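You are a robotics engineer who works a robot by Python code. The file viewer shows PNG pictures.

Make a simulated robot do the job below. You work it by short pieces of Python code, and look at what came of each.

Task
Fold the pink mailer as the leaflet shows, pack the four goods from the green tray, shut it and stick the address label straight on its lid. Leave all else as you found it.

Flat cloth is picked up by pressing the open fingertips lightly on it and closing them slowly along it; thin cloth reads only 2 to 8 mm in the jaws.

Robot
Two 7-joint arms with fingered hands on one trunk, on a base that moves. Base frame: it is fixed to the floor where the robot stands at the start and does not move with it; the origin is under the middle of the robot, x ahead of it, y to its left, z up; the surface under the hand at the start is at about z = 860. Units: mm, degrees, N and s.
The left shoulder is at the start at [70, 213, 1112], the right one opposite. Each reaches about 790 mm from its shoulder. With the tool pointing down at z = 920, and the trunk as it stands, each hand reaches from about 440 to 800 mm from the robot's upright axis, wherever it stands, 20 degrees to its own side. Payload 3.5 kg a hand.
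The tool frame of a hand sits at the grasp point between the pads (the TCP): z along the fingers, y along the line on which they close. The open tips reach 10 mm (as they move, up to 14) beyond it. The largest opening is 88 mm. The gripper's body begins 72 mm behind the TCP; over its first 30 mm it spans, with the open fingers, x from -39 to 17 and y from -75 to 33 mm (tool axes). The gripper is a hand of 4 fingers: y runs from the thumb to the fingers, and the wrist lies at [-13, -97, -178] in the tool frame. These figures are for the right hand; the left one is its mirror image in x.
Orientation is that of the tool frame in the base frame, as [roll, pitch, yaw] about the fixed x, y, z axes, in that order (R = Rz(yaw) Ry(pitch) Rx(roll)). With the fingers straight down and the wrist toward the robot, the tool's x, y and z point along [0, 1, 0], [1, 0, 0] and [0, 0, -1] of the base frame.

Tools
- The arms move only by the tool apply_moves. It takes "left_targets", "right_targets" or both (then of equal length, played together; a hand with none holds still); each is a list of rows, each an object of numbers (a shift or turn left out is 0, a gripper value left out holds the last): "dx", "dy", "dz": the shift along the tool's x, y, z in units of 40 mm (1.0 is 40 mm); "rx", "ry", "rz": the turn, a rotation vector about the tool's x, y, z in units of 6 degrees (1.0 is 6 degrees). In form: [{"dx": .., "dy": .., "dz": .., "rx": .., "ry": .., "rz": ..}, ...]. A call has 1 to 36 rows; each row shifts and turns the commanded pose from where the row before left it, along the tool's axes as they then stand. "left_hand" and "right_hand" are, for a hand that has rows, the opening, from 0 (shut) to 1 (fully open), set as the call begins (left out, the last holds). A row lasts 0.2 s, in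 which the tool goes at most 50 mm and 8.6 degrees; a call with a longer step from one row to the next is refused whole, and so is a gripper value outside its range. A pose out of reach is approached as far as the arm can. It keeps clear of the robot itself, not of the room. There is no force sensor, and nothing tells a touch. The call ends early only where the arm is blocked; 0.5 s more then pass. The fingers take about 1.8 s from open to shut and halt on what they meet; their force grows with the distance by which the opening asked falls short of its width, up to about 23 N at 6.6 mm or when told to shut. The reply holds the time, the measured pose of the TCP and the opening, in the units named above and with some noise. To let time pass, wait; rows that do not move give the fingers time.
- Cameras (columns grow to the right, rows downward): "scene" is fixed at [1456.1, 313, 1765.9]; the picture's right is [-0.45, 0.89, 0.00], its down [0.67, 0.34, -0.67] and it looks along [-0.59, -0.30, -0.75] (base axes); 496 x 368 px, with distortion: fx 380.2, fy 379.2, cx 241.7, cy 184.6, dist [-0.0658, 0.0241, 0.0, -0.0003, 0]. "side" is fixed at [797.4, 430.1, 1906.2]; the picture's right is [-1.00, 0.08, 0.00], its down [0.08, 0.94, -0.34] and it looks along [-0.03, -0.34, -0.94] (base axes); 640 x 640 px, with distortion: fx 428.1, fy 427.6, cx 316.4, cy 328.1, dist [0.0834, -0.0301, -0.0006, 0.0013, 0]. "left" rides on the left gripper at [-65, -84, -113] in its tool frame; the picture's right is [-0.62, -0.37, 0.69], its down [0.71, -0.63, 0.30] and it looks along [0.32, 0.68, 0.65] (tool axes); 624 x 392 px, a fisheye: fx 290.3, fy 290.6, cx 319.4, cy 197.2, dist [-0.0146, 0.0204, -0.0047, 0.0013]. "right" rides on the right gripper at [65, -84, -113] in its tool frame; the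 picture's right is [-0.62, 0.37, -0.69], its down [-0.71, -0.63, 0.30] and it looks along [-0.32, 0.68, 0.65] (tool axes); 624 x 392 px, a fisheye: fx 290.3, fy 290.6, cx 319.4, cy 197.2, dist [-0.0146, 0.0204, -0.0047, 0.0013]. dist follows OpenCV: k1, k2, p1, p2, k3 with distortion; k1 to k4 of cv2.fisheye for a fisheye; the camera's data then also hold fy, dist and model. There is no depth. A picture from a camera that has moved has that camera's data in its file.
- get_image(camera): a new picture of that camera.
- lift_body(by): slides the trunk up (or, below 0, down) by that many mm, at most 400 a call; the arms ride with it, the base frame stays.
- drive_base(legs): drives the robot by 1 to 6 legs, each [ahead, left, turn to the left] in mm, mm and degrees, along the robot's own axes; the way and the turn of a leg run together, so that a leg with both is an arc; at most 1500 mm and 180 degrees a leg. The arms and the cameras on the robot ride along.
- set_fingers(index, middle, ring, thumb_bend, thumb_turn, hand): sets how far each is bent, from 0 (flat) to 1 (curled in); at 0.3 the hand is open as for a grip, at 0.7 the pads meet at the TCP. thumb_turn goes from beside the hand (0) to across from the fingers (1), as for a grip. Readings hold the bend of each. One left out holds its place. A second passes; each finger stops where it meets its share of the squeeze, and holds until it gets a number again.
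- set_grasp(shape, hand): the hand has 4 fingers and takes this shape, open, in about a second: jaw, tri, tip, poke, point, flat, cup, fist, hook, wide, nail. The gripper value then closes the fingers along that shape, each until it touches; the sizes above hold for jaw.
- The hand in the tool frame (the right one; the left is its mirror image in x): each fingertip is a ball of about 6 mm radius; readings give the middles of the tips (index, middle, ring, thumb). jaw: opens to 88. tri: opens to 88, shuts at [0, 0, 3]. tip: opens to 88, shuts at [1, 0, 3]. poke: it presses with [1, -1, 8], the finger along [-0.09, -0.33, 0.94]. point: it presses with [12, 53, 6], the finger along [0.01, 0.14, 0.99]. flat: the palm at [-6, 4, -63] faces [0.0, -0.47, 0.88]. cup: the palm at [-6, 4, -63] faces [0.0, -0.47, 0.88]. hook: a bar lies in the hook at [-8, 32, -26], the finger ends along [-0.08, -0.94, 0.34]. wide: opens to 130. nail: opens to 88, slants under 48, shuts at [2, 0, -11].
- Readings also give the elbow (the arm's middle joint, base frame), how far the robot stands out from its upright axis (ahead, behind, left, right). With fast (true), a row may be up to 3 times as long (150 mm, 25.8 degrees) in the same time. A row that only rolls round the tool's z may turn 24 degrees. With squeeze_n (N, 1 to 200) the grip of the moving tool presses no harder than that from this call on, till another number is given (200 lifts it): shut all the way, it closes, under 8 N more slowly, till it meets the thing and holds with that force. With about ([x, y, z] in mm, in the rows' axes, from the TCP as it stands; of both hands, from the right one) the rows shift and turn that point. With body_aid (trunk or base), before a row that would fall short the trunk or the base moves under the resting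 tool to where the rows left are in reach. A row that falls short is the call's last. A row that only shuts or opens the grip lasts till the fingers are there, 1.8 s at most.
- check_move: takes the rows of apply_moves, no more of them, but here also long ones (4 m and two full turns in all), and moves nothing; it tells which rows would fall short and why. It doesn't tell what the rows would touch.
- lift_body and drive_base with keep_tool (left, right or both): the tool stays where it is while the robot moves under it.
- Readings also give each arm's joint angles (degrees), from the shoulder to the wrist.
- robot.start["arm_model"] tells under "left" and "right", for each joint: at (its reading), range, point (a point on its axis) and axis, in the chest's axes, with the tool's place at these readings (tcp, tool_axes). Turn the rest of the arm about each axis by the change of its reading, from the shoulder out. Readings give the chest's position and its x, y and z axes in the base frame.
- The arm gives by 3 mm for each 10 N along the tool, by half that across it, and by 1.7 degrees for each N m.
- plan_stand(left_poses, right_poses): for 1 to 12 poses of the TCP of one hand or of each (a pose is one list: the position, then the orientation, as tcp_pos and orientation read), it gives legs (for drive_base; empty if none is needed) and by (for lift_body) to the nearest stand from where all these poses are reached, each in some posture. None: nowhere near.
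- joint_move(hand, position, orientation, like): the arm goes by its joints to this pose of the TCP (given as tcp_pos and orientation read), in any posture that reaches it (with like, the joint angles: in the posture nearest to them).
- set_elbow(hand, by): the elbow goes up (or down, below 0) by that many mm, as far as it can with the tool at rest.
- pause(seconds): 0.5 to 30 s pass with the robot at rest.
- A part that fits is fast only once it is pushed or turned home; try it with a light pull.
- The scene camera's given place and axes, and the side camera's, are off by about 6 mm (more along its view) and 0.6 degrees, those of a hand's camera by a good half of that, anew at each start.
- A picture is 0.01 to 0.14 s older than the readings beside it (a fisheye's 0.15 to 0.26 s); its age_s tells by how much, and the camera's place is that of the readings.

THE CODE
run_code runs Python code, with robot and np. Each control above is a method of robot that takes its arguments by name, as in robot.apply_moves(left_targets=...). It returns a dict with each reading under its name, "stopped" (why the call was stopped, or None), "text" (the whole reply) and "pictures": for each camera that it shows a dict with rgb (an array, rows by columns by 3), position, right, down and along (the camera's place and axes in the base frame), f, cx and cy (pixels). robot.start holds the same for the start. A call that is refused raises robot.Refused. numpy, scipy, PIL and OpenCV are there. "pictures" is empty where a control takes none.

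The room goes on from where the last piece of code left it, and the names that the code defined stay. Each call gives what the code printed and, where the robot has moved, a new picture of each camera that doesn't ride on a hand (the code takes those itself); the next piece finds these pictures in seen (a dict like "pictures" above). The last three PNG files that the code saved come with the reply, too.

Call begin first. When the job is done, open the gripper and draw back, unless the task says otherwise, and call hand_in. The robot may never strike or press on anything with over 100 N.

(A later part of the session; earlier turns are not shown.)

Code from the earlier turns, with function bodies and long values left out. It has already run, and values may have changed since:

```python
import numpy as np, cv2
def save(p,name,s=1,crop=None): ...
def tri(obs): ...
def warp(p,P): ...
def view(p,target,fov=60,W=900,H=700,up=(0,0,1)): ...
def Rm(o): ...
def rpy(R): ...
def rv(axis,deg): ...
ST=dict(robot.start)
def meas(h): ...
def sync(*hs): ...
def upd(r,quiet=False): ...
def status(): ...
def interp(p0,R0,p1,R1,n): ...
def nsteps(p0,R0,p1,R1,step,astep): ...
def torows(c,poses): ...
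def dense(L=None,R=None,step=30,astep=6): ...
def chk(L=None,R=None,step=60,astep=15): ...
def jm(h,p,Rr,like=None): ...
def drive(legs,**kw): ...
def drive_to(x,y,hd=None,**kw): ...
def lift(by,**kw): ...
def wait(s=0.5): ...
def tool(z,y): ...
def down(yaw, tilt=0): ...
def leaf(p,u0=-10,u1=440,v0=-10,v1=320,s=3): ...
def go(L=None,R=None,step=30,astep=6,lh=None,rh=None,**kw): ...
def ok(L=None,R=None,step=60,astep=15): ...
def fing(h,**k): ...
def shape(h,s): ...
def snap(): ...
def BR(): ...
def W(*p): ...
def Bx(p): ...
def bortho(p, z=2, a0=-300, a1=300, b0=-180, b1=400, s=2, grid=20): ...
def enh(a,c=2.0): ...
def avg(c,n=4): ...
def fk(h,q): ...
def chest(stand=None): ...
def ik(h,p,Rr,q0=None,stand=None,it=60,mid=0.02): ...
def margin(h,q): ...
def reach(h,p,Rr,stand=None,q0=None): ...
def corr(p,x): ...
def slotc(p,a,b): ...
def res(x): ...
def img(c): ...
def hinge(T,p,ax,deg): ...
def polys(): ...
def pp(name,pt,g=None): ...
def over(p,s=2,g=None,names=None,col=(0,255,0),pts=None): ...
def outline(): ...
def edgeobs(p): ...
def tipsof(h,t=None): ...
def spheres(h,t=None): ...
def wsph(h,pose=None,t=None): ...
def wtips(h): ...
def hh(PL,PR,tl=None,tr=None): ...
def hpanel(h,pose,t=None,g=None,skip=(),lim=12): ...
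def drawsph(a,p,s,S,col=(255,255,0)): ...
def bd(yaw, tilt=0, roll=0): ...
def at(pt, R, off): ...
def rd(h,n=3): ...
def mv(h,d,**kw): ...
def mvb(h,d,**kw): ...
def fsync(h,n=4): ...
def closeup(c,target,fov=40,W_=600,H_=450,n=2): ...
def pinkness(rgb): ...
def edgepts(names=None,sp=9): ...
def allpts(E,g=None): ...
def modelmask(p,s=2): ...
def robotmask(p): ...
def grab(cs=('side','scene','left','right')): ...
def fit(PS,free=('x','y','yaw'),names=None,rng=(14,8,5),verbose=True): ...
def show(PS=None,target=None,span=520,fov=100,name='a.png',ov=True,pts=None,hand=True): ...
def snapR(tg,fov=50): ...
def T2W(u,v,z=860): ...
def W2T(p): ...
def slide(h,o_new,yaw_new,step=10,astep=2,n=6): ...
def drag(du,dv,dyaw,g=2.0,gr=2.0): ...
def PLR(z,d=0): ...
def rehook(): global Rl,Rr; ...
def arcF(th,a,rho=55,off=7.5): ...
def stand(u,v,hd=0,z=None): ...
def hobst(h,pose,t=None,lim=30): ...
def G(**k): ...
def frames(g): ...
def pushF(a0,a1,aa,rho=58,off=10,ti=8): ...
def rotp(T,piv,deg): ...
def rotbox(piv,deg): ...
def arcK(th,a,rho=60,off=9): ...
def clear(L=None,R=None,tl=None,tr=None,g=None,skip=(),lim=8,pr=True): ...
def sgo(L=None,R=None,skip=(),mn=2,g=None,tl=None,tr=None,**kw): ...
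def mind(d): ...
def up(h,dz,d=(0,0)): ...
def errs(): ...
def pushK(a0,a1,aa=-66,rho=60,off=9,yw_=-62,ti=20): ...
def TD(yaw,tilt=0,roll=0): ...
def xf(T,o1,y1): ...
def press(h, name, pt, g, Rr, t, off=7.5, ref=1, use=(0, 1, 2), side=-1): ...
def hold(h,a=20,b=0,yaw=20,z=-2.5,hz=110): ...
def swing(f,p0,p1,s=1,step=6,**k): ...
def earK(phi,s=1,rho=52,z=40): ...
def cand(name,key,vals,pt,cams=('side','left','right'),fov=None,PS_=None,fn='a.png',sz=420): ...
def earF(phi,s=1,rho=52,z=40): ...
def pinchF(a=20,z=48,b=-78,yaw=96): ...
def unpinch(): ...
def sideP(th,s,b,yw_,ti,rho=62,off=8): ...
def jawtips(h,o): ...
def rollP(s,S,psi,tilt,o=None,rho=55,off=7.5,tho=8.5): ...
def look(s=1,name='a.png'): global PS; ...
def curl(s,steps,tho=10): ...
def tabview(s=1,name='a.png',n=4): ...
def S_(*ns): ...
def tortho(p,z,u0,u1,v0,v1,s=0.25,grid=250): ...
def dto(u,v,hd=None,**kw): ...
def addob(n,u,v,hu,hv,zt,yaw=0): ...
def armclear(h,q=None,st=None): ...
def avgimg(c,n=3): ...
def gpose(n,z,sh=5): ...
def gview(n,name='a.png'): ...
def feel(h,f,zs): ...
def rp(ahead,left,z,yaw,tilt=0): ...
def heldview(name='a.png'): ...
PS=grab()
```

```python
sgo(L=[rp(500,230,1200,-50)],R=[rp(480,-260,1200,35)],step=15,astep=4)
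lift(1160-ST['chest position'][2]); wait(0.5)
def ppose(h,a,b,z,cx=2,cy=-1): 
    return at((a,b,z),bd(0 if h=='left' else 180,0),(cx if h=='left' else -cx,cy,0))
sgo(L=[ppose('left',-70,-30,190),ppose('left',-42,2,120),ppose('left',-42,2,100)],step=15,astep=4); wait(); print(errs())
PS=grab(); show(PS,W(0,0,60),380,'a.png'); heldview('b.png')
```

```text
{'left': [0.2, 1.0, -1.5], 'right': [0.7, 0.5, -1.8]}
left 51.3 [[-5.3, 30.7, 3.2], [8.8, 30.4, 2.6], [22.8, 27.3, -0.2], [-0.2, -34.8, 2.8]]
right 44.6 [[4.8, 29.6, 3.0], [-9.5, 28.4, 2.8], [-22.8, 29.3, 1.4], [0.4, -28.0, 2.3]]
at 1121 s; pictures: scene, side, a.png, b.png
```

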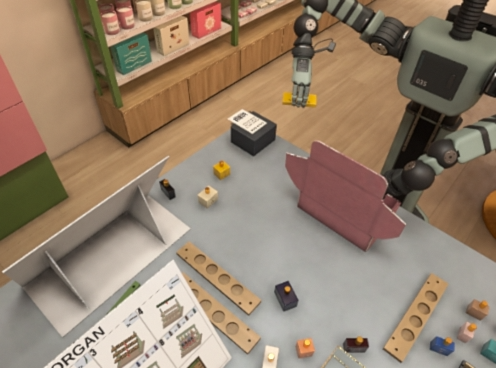

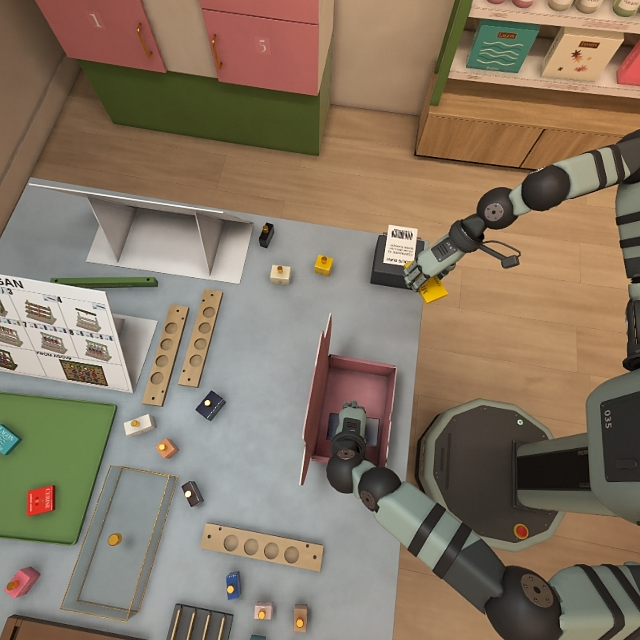

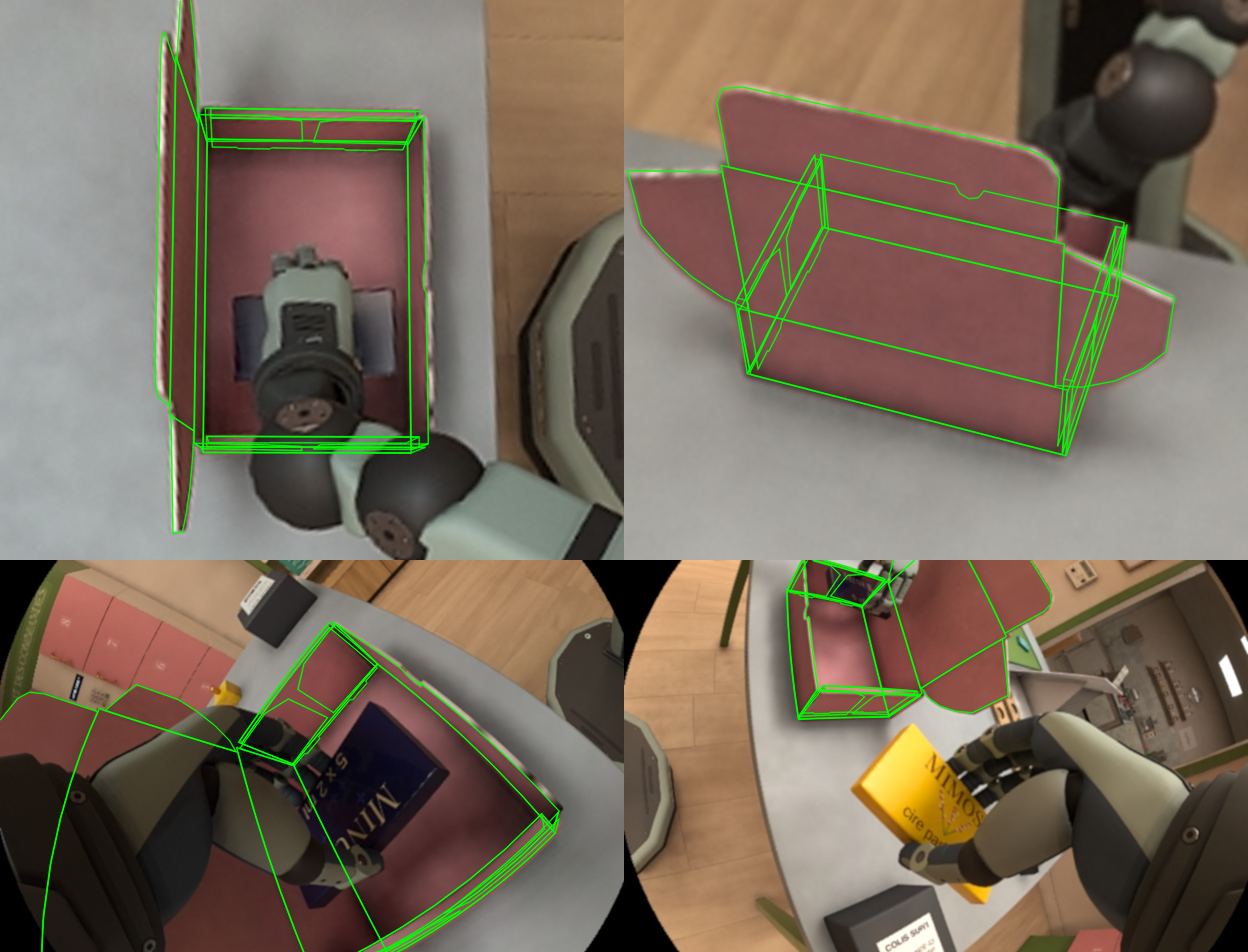

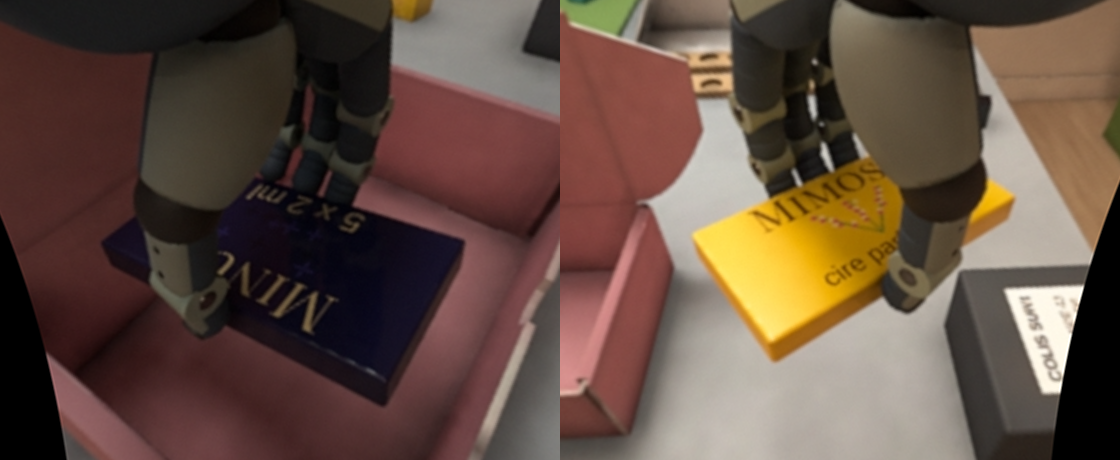

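```python
sgo(L=[ppose('left',-42,2,25)],step=10)
feel('left',lambda z:ppose('left',-42,2,z),(17,14.5))
go(L=(None,None),lh=0.8); wait(1); print(ST['left_finger_gap'])
heldview('b.png')
go(L=up('left',30),step=8); sgo(L=[ppose('left',-42,2,120),(W(-190,-90,200),bd(30,0))],step=20); wait()
PS=grab(); show(PS,W(0,0,60),380,'a.png')
```

```text
17 meas 881.8 tips z [879.2 879.  881.6 878.9] [3.  3.3 0.6 2.4]
14.5 meas 881.5 tips z [879.  878.7 881.7 879.1] [3.  3.3 0.3 1.8]
69.7
left 69.7 [[-4.8, 41.2, 2.7], [9.3, 42.2, 2.4], [23.5, 42.4, -0.2], [-0.3, -42.1, 2.0]]
right 44.7 [[5.4, 29.4, 4.1], [-9.5, 28.4, 2.8], [-23.6, 28.8, 0.4], [0.7, -28.7, 3.2]]
at 1136 s; pictures: scene, side, b.png, a.png
```

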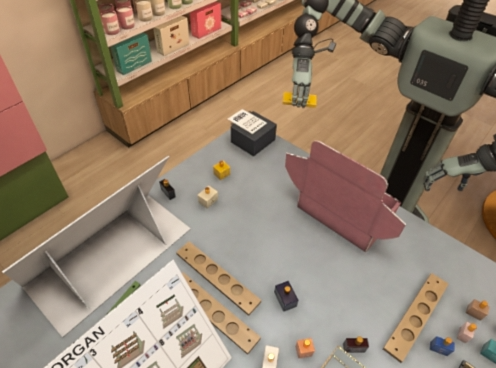

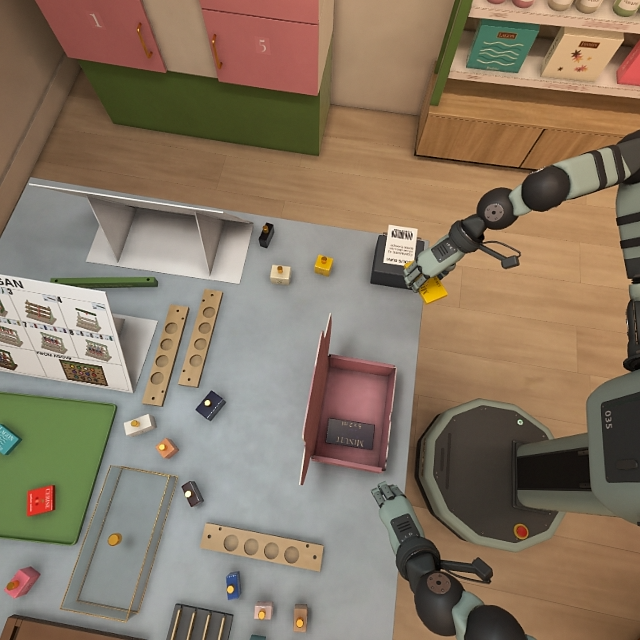

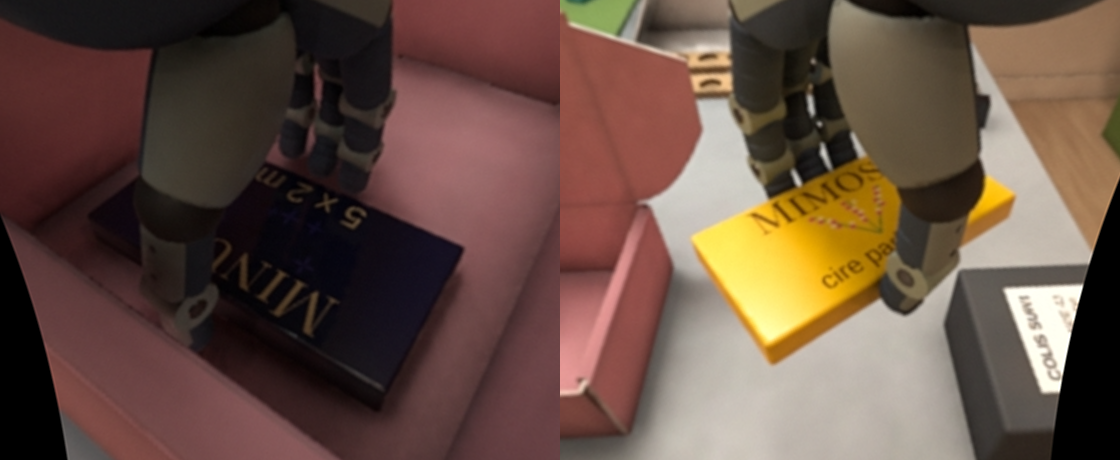

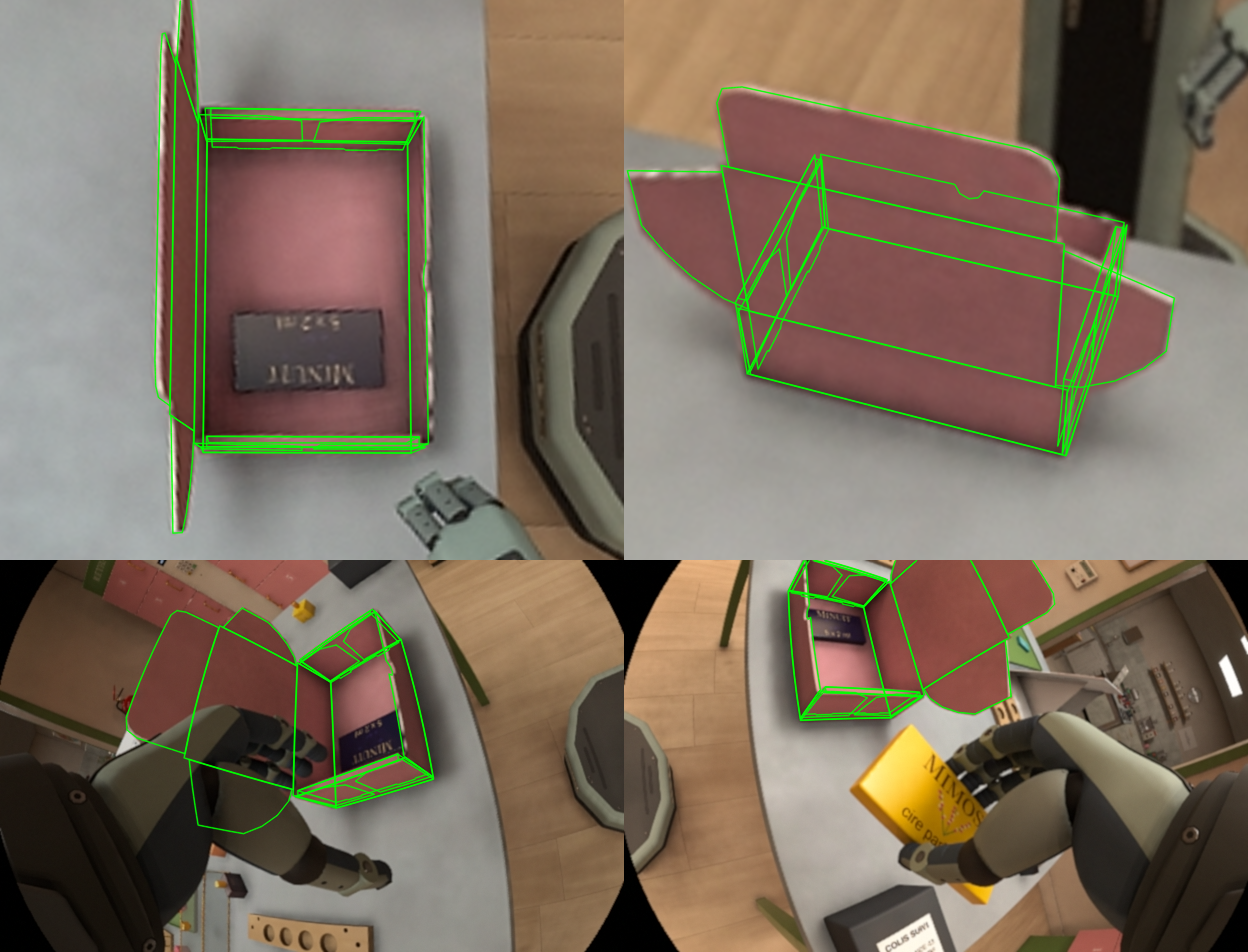

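```python
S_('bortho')
sgo(L=[(W(-150,-10,170),bd(50,0))],step=20); wait(); 
PS=grab(); pl=avgimg('left'); ps=avgimg('side')
def bo(p,z,a0,a1,b0,b1,s=3):
    A,B=np.meshgrid(a0+np.arange(int((a1-a0)*s))/s,b1-np.arange(int((b1-b0)*s))/s)
    im=warp(p,W(np.stack([A,B,np.full_like(A,z)],-1).reshape(-1,3)).reshape(A.shape+(3,))).copy()
    for a in range(-200,201,20):
        for b in range(-200,201,20): cv2.drawMarker(im,(int((a-a0)*s),int((b1-b)*s)),(0,255,255) if a and b else (255,0,0),cv2.MARKER_CROSS,5,1)
    return im
save(np.vstack([np.hstack([enh(bo(p,z,-120,20,-80,80)) for p in (pl,ps,PS['right'])]) for z in (13.5,21.5)]),'a.png')
save(cv2.resize(pl['rgb'],None,fx=2,fy=2,interpolation=cv2.INTER_CUBIC),'b.png')
```

```text
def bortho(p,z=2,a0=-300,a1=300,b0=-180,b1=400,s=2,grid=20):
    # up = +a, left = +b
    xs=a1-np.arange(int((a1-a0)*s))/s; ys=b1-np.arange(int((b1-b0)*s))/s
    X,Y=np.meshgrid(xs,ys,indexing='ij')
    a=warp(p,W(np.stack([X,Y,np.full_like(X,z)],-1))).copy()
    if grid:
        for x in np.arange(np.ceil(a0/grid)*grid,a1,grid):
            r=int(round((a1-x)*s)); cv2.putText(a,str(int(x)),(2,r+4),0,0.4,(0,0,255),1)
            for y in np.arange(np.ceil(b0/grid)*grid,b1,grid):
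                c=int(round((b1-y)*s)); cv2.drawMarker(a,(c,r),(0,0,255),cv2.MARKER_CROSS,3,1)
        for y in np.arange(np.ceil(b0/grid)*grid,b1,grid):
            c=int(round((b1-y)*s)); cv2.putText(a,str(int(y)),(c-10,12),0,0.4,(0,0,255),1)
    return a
at 1138 s; pictures: scene, side, a.png, b.png
```

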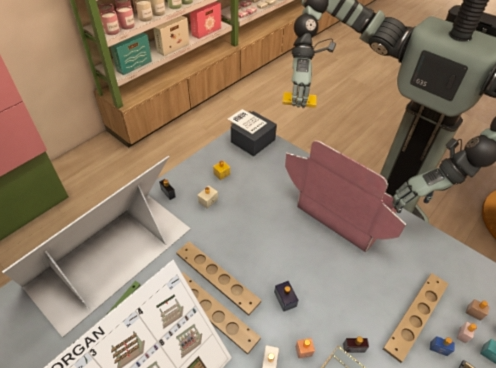

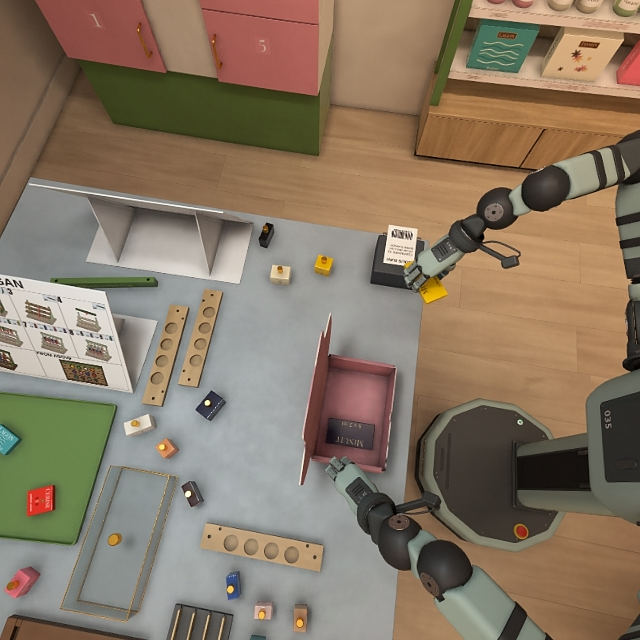

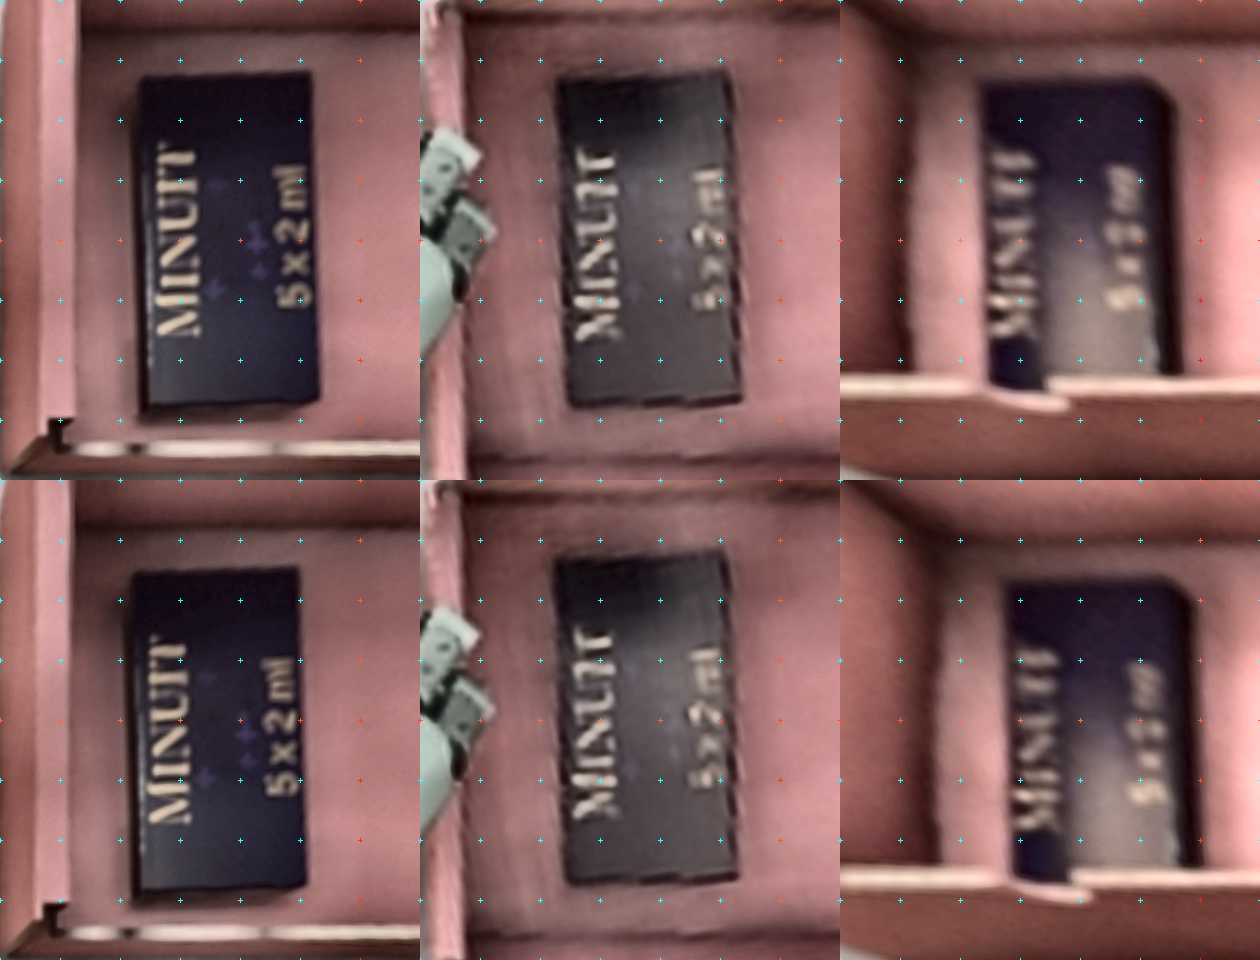

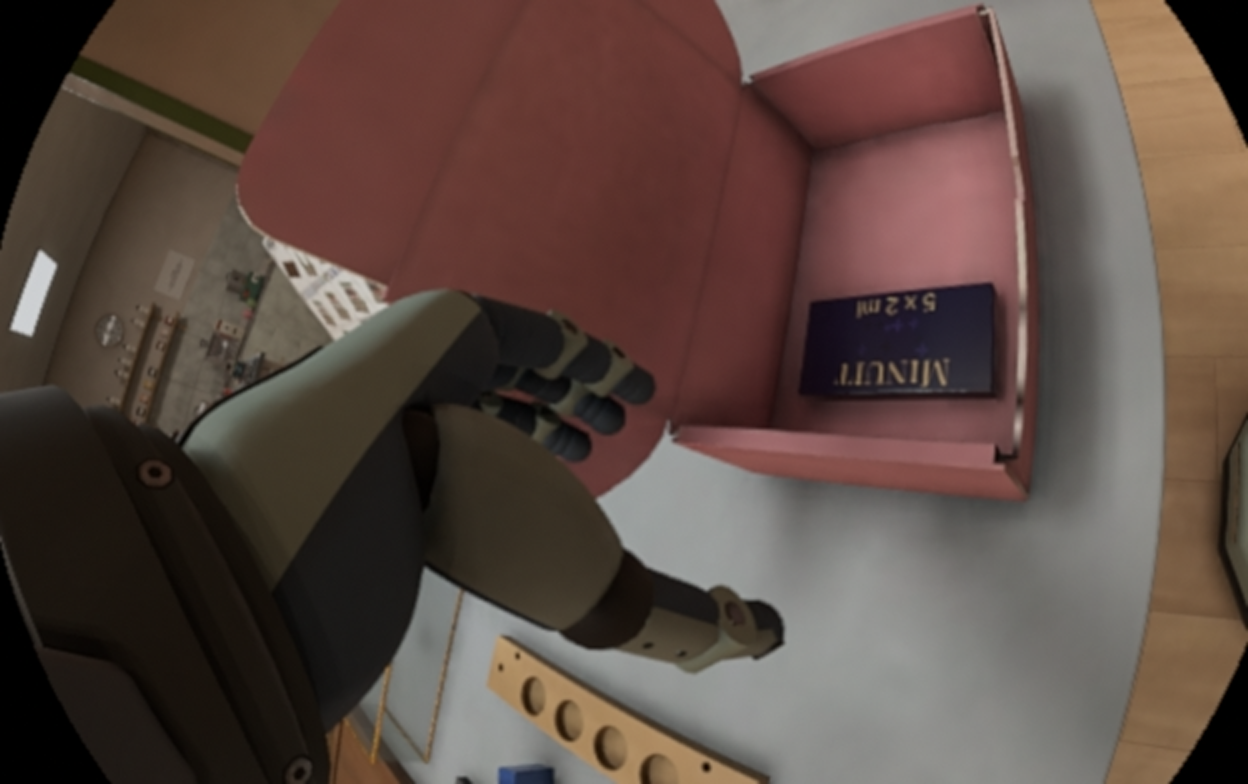

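```python
sgo(L=[(W(-230,-60,200),bd(40,0))],step=20)
sgo(R=[ppose('right',90,-40,200),ppose('right',33,2,120),ppose('right',33,2,40)],step=15,astep=4); wait(); print(errs()); heldview('c.png')
feel('right',lambda z:ppose('right',33,2,z),(24,20,17,14.5))
heldview('b.png')
PS=grab(); show(PS,W(0,0,60),380,'a.png')
```

```text
{'left': [0.4, 2.1, -1.5], 'right': [1.5, 2.2, 0.0]}
left 69.7 [[-4.8, 41.2, 2.7], [9.3, 42.2, 2.4], [23.5, 42.4, -0.2], [-0.3, -42.1, 2.0]]
right 44.7 [[5.9, 29.2, 3.9], [-9.5, 28.4, 2.8], [-23.2, 28.8, -0.7], [-0.4, -29.2, 2.7]]
24 meas 885.0 tips z [881.2 882.2 885.9 881.5] [ 3.9  2.9 -0.7  3.4]
20 meas 881.1 tips z [878.6 877.8 882.  877.6] [ 2.6  3.4 -0.7  3.4]
17 meas 878.3 tips z [875.8 875.  879.2 874.8] [ 2.6  3.4 -0.7  3.4]
14.5 meas 875.6 tips z [873.1 872.3 874.8 873.3] [2.6 3.4 1.  2.2]
left 69.7 [[-4.8, 41.2, 2.7], [9.3, 42.2, 2.4], [23.5, 42.4, -0.2], [-0.3, -42.1, 2.0]]
right 44.5 [[4.6, 29.2, 2.6], [-8.1, 29.0, 3.4], [-23.4, 28.2, 1.0], [0.9, -29.4, 2.2]]
at 1156 s; pictures: scene, side, c.png, b.png, a.png
```

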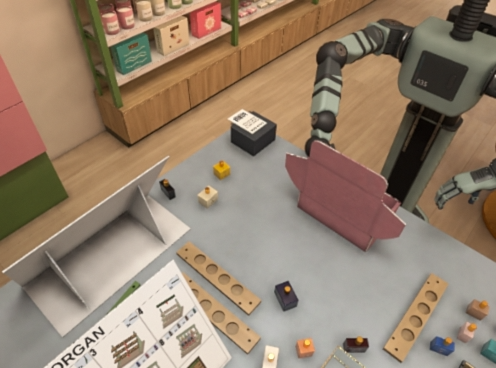

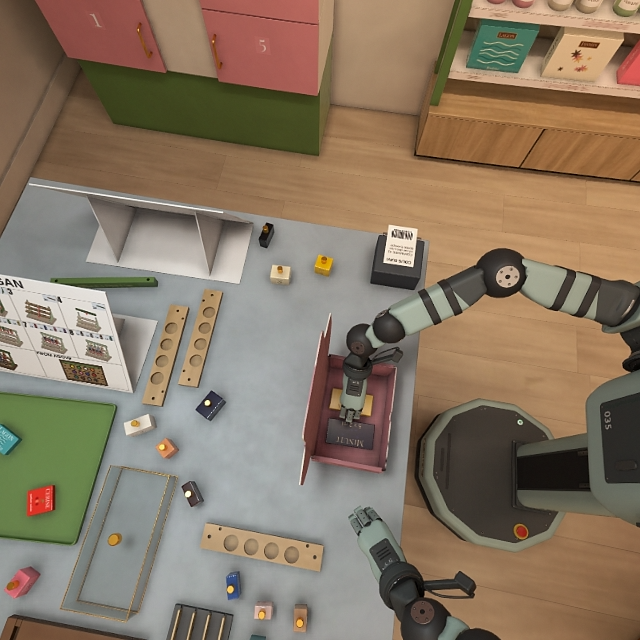

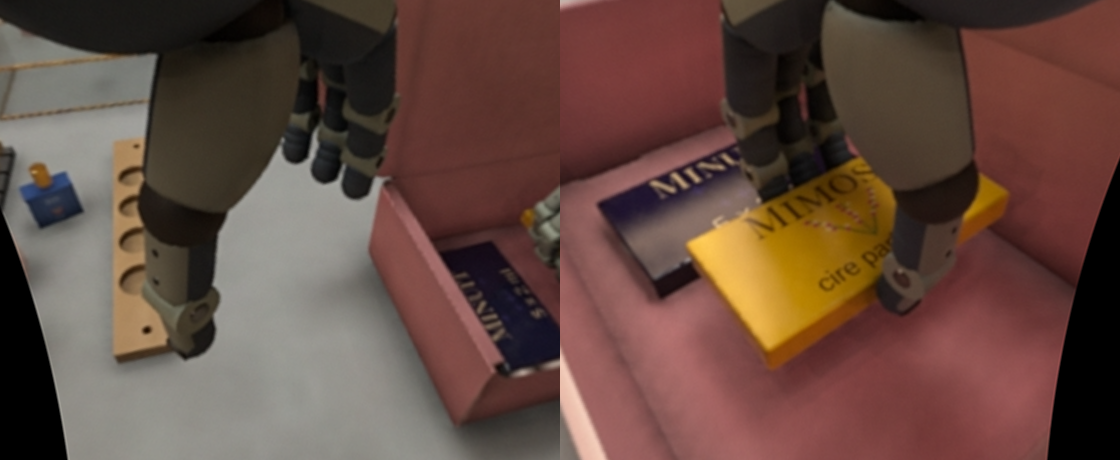

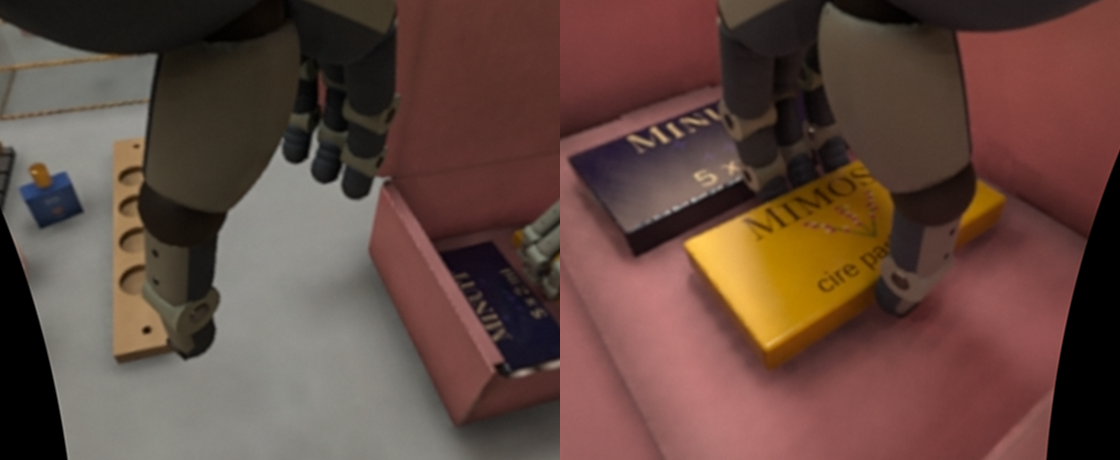

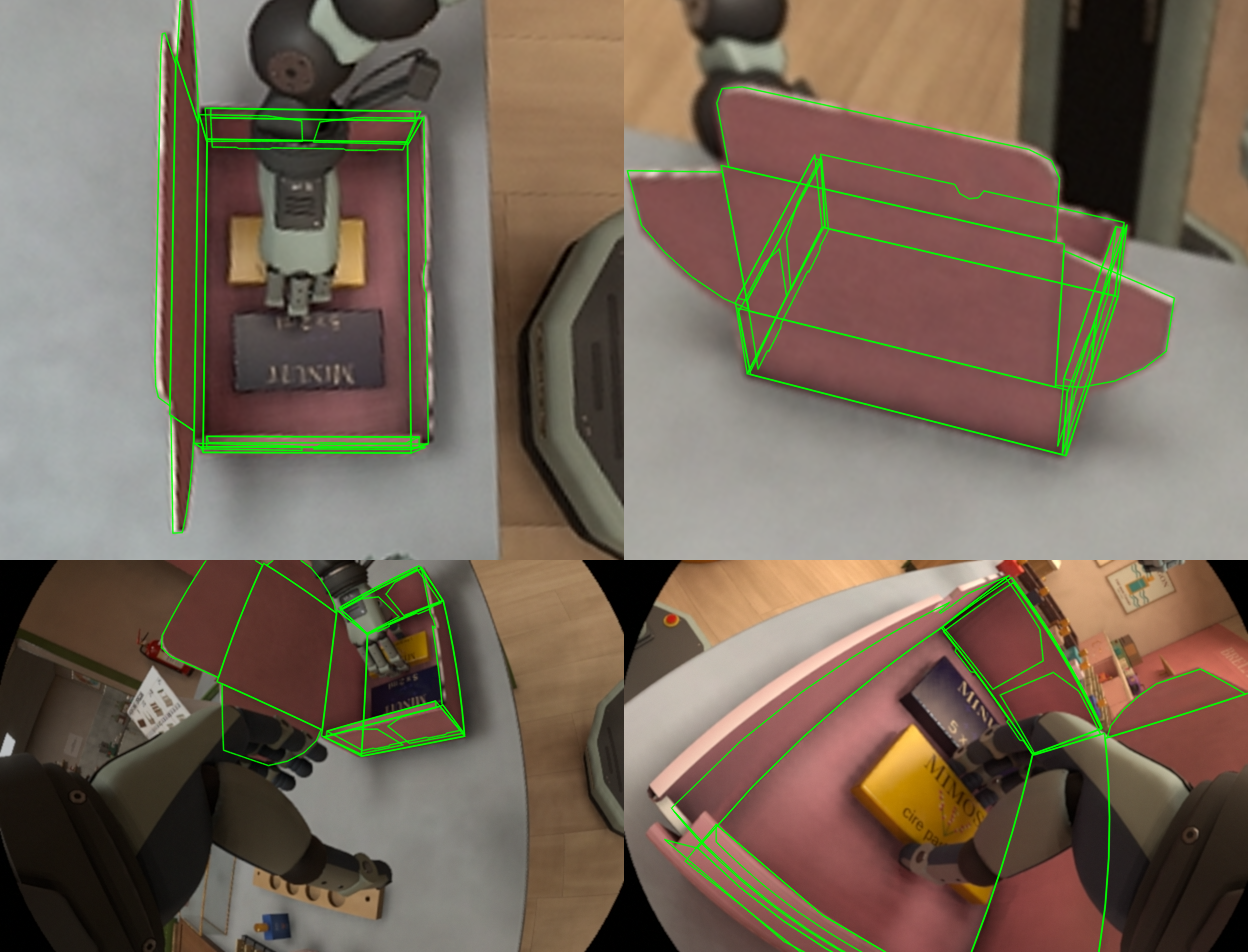

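```python
go(R=ppose('right',33,2,13.3),step=3); go(R=(None,None),rh=0.66); wait(1); print(ST['right_finger_gap'])
go(R=up('right',30),step=8); sgo(R=[ppose('right',33,2,120),(W(190,-90,200),bd(150,0))],step=20); wait()
PS=grab(); show(PS,W(0,0,60),380,'a.png')
sgo(L=[rp(480,260,1100,-35)],R=[rp(480,-260,1100,35)],step=25,lh=0.7,rh=0.8)
lift(1280-ST['chest position'][2]); status()
```

```text
58.5
left [ 661.4  550.9 1213.6] [179.9   0.2  39.5] gap 62.4 err [0. 0. 0.] j [147  61  53 110  57 -20 -70] elb [ 418  828 1405]
right [ 525.    47.7 1215.2] [179.9  -0.1 110. ] gap 71.0 err [0. 0. 0.] j [145  63  57 110  60 -20 -71] elb [ 176  -67 1394]
base [128.8, 424.1, -15.2] chest [133.9, 426.0, 1276.4] t 1168.1
at 1168 s; pictures: scene, side, a.png
```

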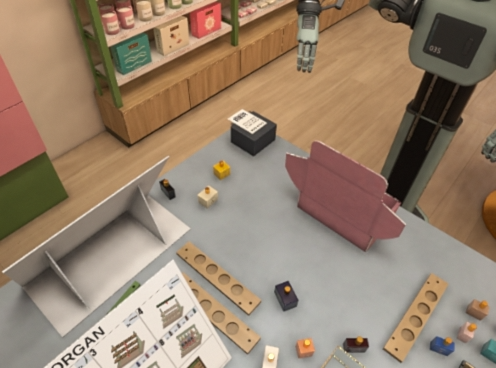

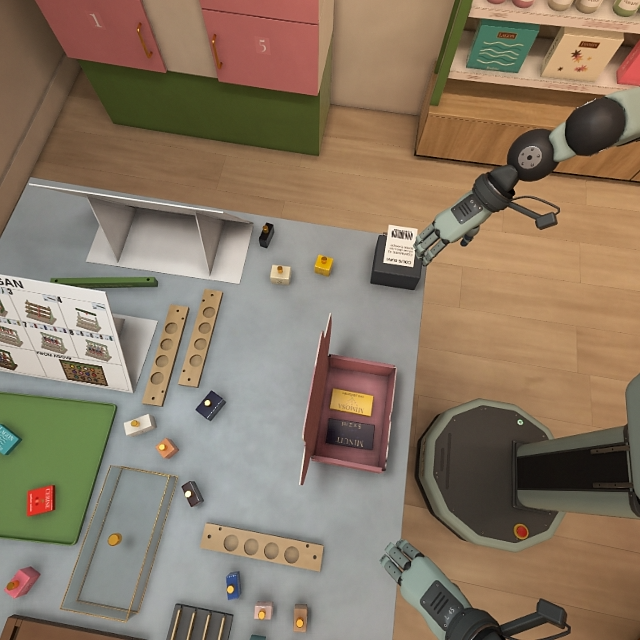

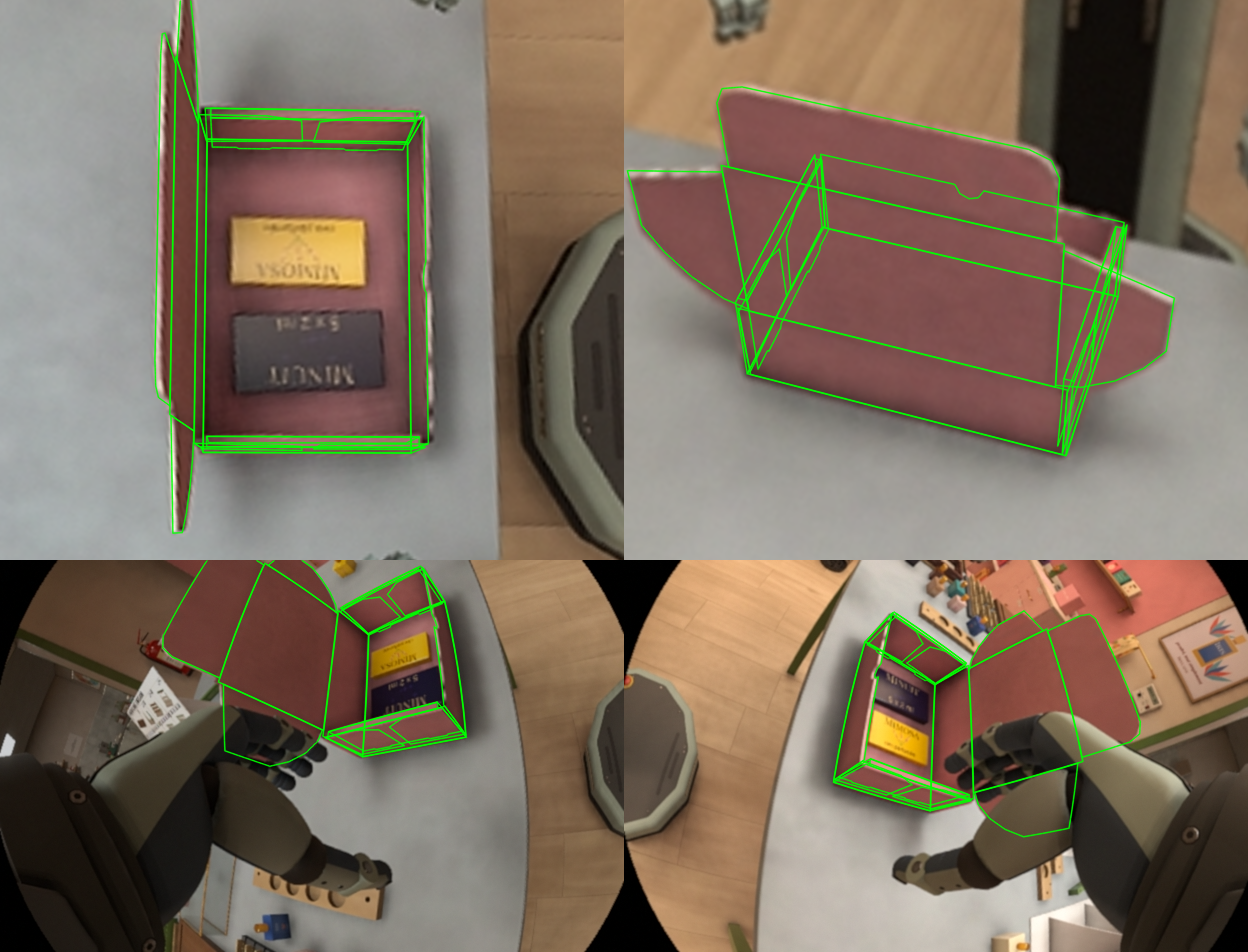

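```python
dto(20,1580); dto(1200,1580,-80); dto(1215,1275)
sgo(L=[(T2W(1450,720,1150),TD(-100,0))],R=[(T2W(1130,660,1150),TD(-60,0))],step=25)
lift(1200-ST['chest position'][2]); wait(0.5)
sgo(L=[gpose('teal',1000),gpose('teal',930)],step=20,lh=0.68); wait(); print(armclear('left'))
sgo(L=[gpose('teal',888)],step=10); wait(); print(armclear('left'),errs(),ST['left_finger_gap'])
gview('teal')
```

```text
base [424.9, 1539.7, -14.8]
  table uv [  13.4 1597.2] 0.1 None
base [1570.4, 1222.5, -94.7]
  table uv [1201.9 1586.2] -79.8 None
base [1498.4, 914.0, -94.7]
  table uv [1211.9 1269.6] -79.8 None
{}
{} {'left': [-1.8, 0.7, -0.4], 'right': [-2.0, -1.1, -1.2]} 60.4
at 1198 s; pictures: scene, side, a.png
```

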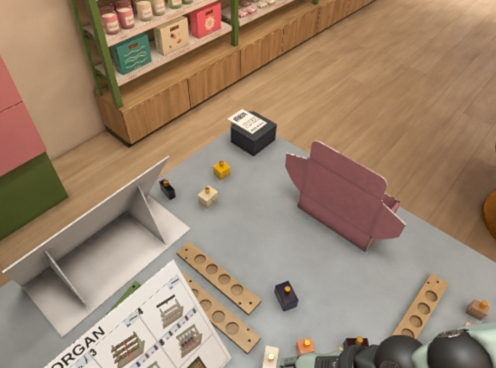

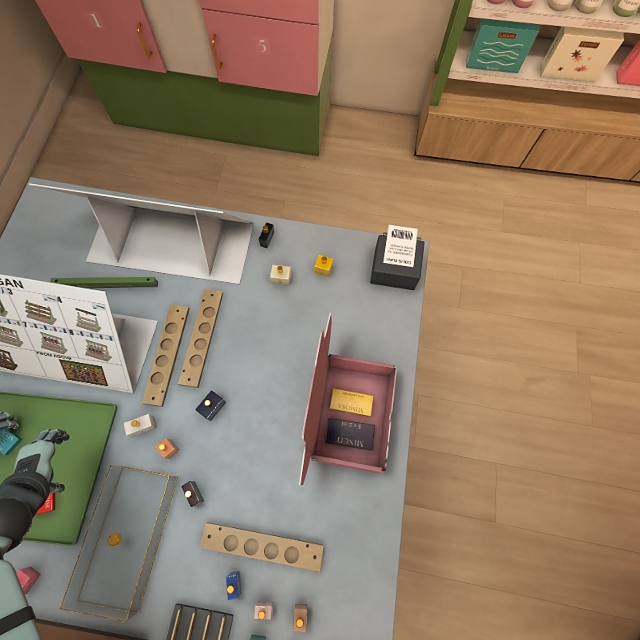

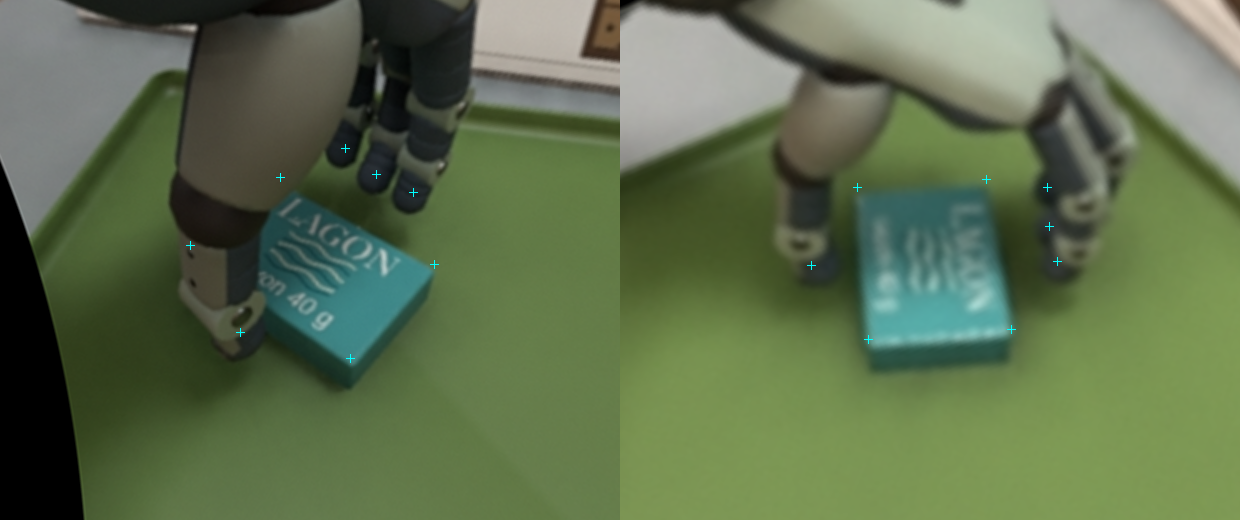

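```python
feel('left',lambda z:gpose('teal',z),(878,875.5))
go(L=(None,None),lh=0.0,squeeze_n=10); wait(1); print(ST['left_finger_gap'],np.array(ST['left_fingertips']))
go(L=gpose('teal',900),step=6); wait(0.5); gview('teal','b.png'); assert ST['left_finger_gap']>32
sgo(L=[gpose('teal',1000),(T2W(1470,740,1100),TD(-100))],step=15); print(ST['left_finger_gap'])
sgo(R=[gpose('red',1030),gpose('red',940)],step=20,rh=0.78); wait(); print(armclear('right'))
sgo(R=[gpose('red',886)],step=10); wait(); print(armclear('right'),errs(),ST['right_finger_gap'])
gview('red')
```

```text
878 meas 877.7 tips z [874.3 874.5 877.3 874.5] [3.2 3.1 0.3 3.4]
875.5 meas 874.7 tips z [871.3 871.5 874.3 871.5] [3.2 3.1 0.3 3.4]
35.3 [[ -5.4  22.9   3.5]
 [  9.8  23.1   3.1]
 [ 23.7  21.7   0.1]
 [ -0.8 -26.1   2.4]]
35.9
{'glass': 86}
{'glass': 48, 'pink': 66} {'left': [-1.6, -0.2, -0.5], 'right': [1.1, -0.6, -1.0]} 68.9
at 1218 s; pictures: scene, side, b.png, a.png
```

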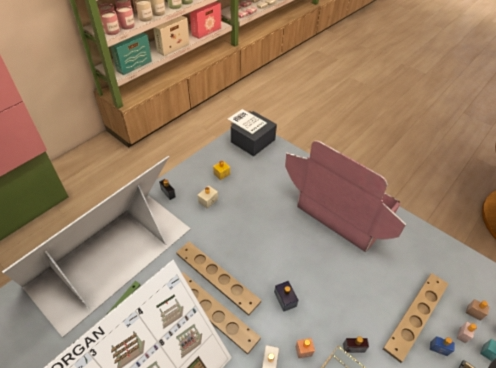

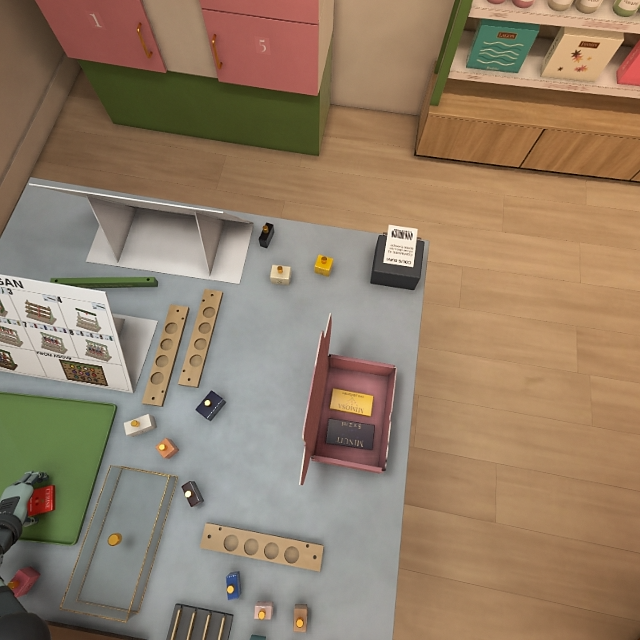

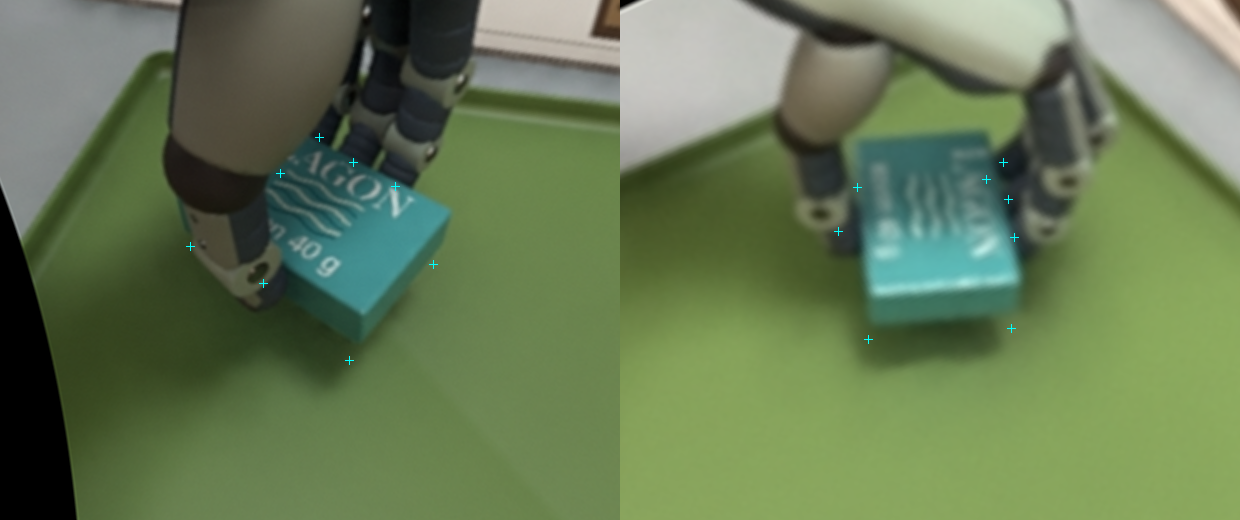

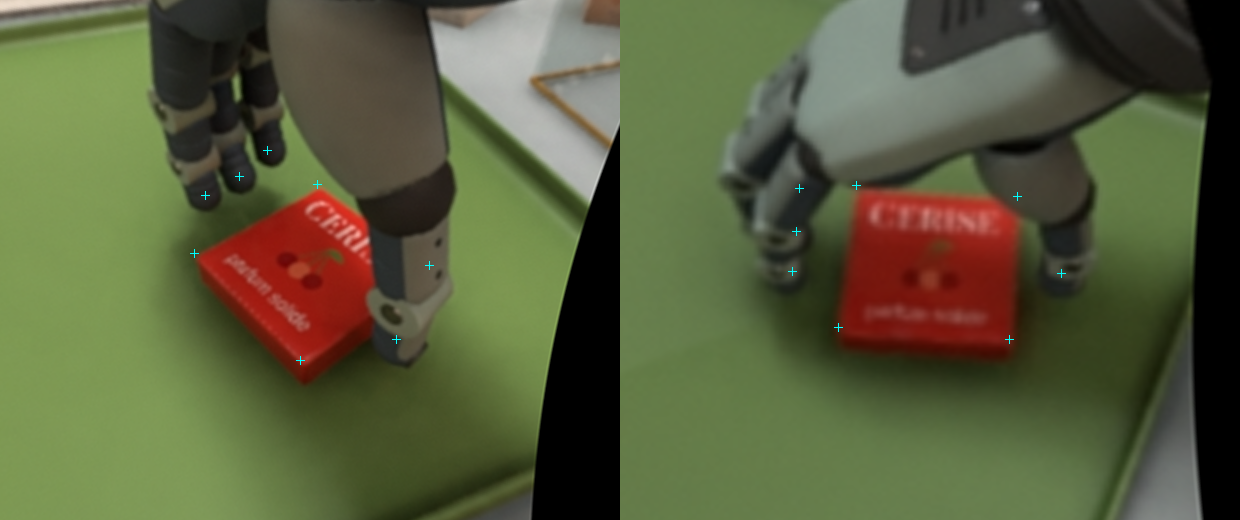

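```python
feel('right',lambda z:gpose('red',z),(878,875))
go(R=(None,None),rh=0.0,squeeze_n=10); wait(1); print(ST['right_finger_gap'],np.array(ST['right_fingertips']))
go(R=gpose('red',900),step=6); wait(0.5); gview('red','b.png'); assert ST['right_finger_gap']>40
sgo(R=[gpose('red',1050)],step=15)
sgo(L=[rp(520,200,1150,-25)],R=[rp(520,-200,1150,25)],step=15,astep=4)
lift(70); wait(0.5); status(); heldview()
save(np.hstack([tortho(img(c),865,900,1700,400,1300,0.72,100) for c in ('left','right')]),'c.png')
```

```text
878 meas 877.4 tips z [873.6 873.2 878.  874. ] [ 3.8  4.2 -0.6  3.6]
875 meas 874.8 tips z [870.9 870.5 875.3 871.3] [ 3.8  4.2 -0.6  3.6]
46.9 [[  4.6  28.3   3.6]
 [ -9.5  28.7   3.1]
 [-23.3  28.3  -0.2]
 [ -0.4 -31.6   3. ]]
left [1652.7  379.6 1219.4] [-179.8    0.3  -29.7] gap 35.3 err [0.1 0.2 0.4] j [142  46  57 105  55 -15 -51] elb [1889  666 1435]
right [1258.3  410.7 1218.4] [-179.7   -0.5   20.2] gap 46.4 err [ 2.8 -1.2  0.5] j [138  48  62 104  59 -13 -53] elb [1067  724 1419]
base [1498.5, 914.0, -94.7] chest [1498.8, 913.6, 1268.1] t 1234.2
left 35.3 [[-4.6, 22.9, 2.5], [9.8, 23.1, 3.1], [23.2, 23.5, 0.3], [0.2, -27.2, 3.0]]
right 46.4 [[3.8, 28.1, 4.0], [-9.5, 28.7, 3.1], [-23.4, 22.2, 0.0], [-0.5, -31.4, 2.7]]
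at 1234 s; pictures: scene, side, b.png, a.png, c.png
```

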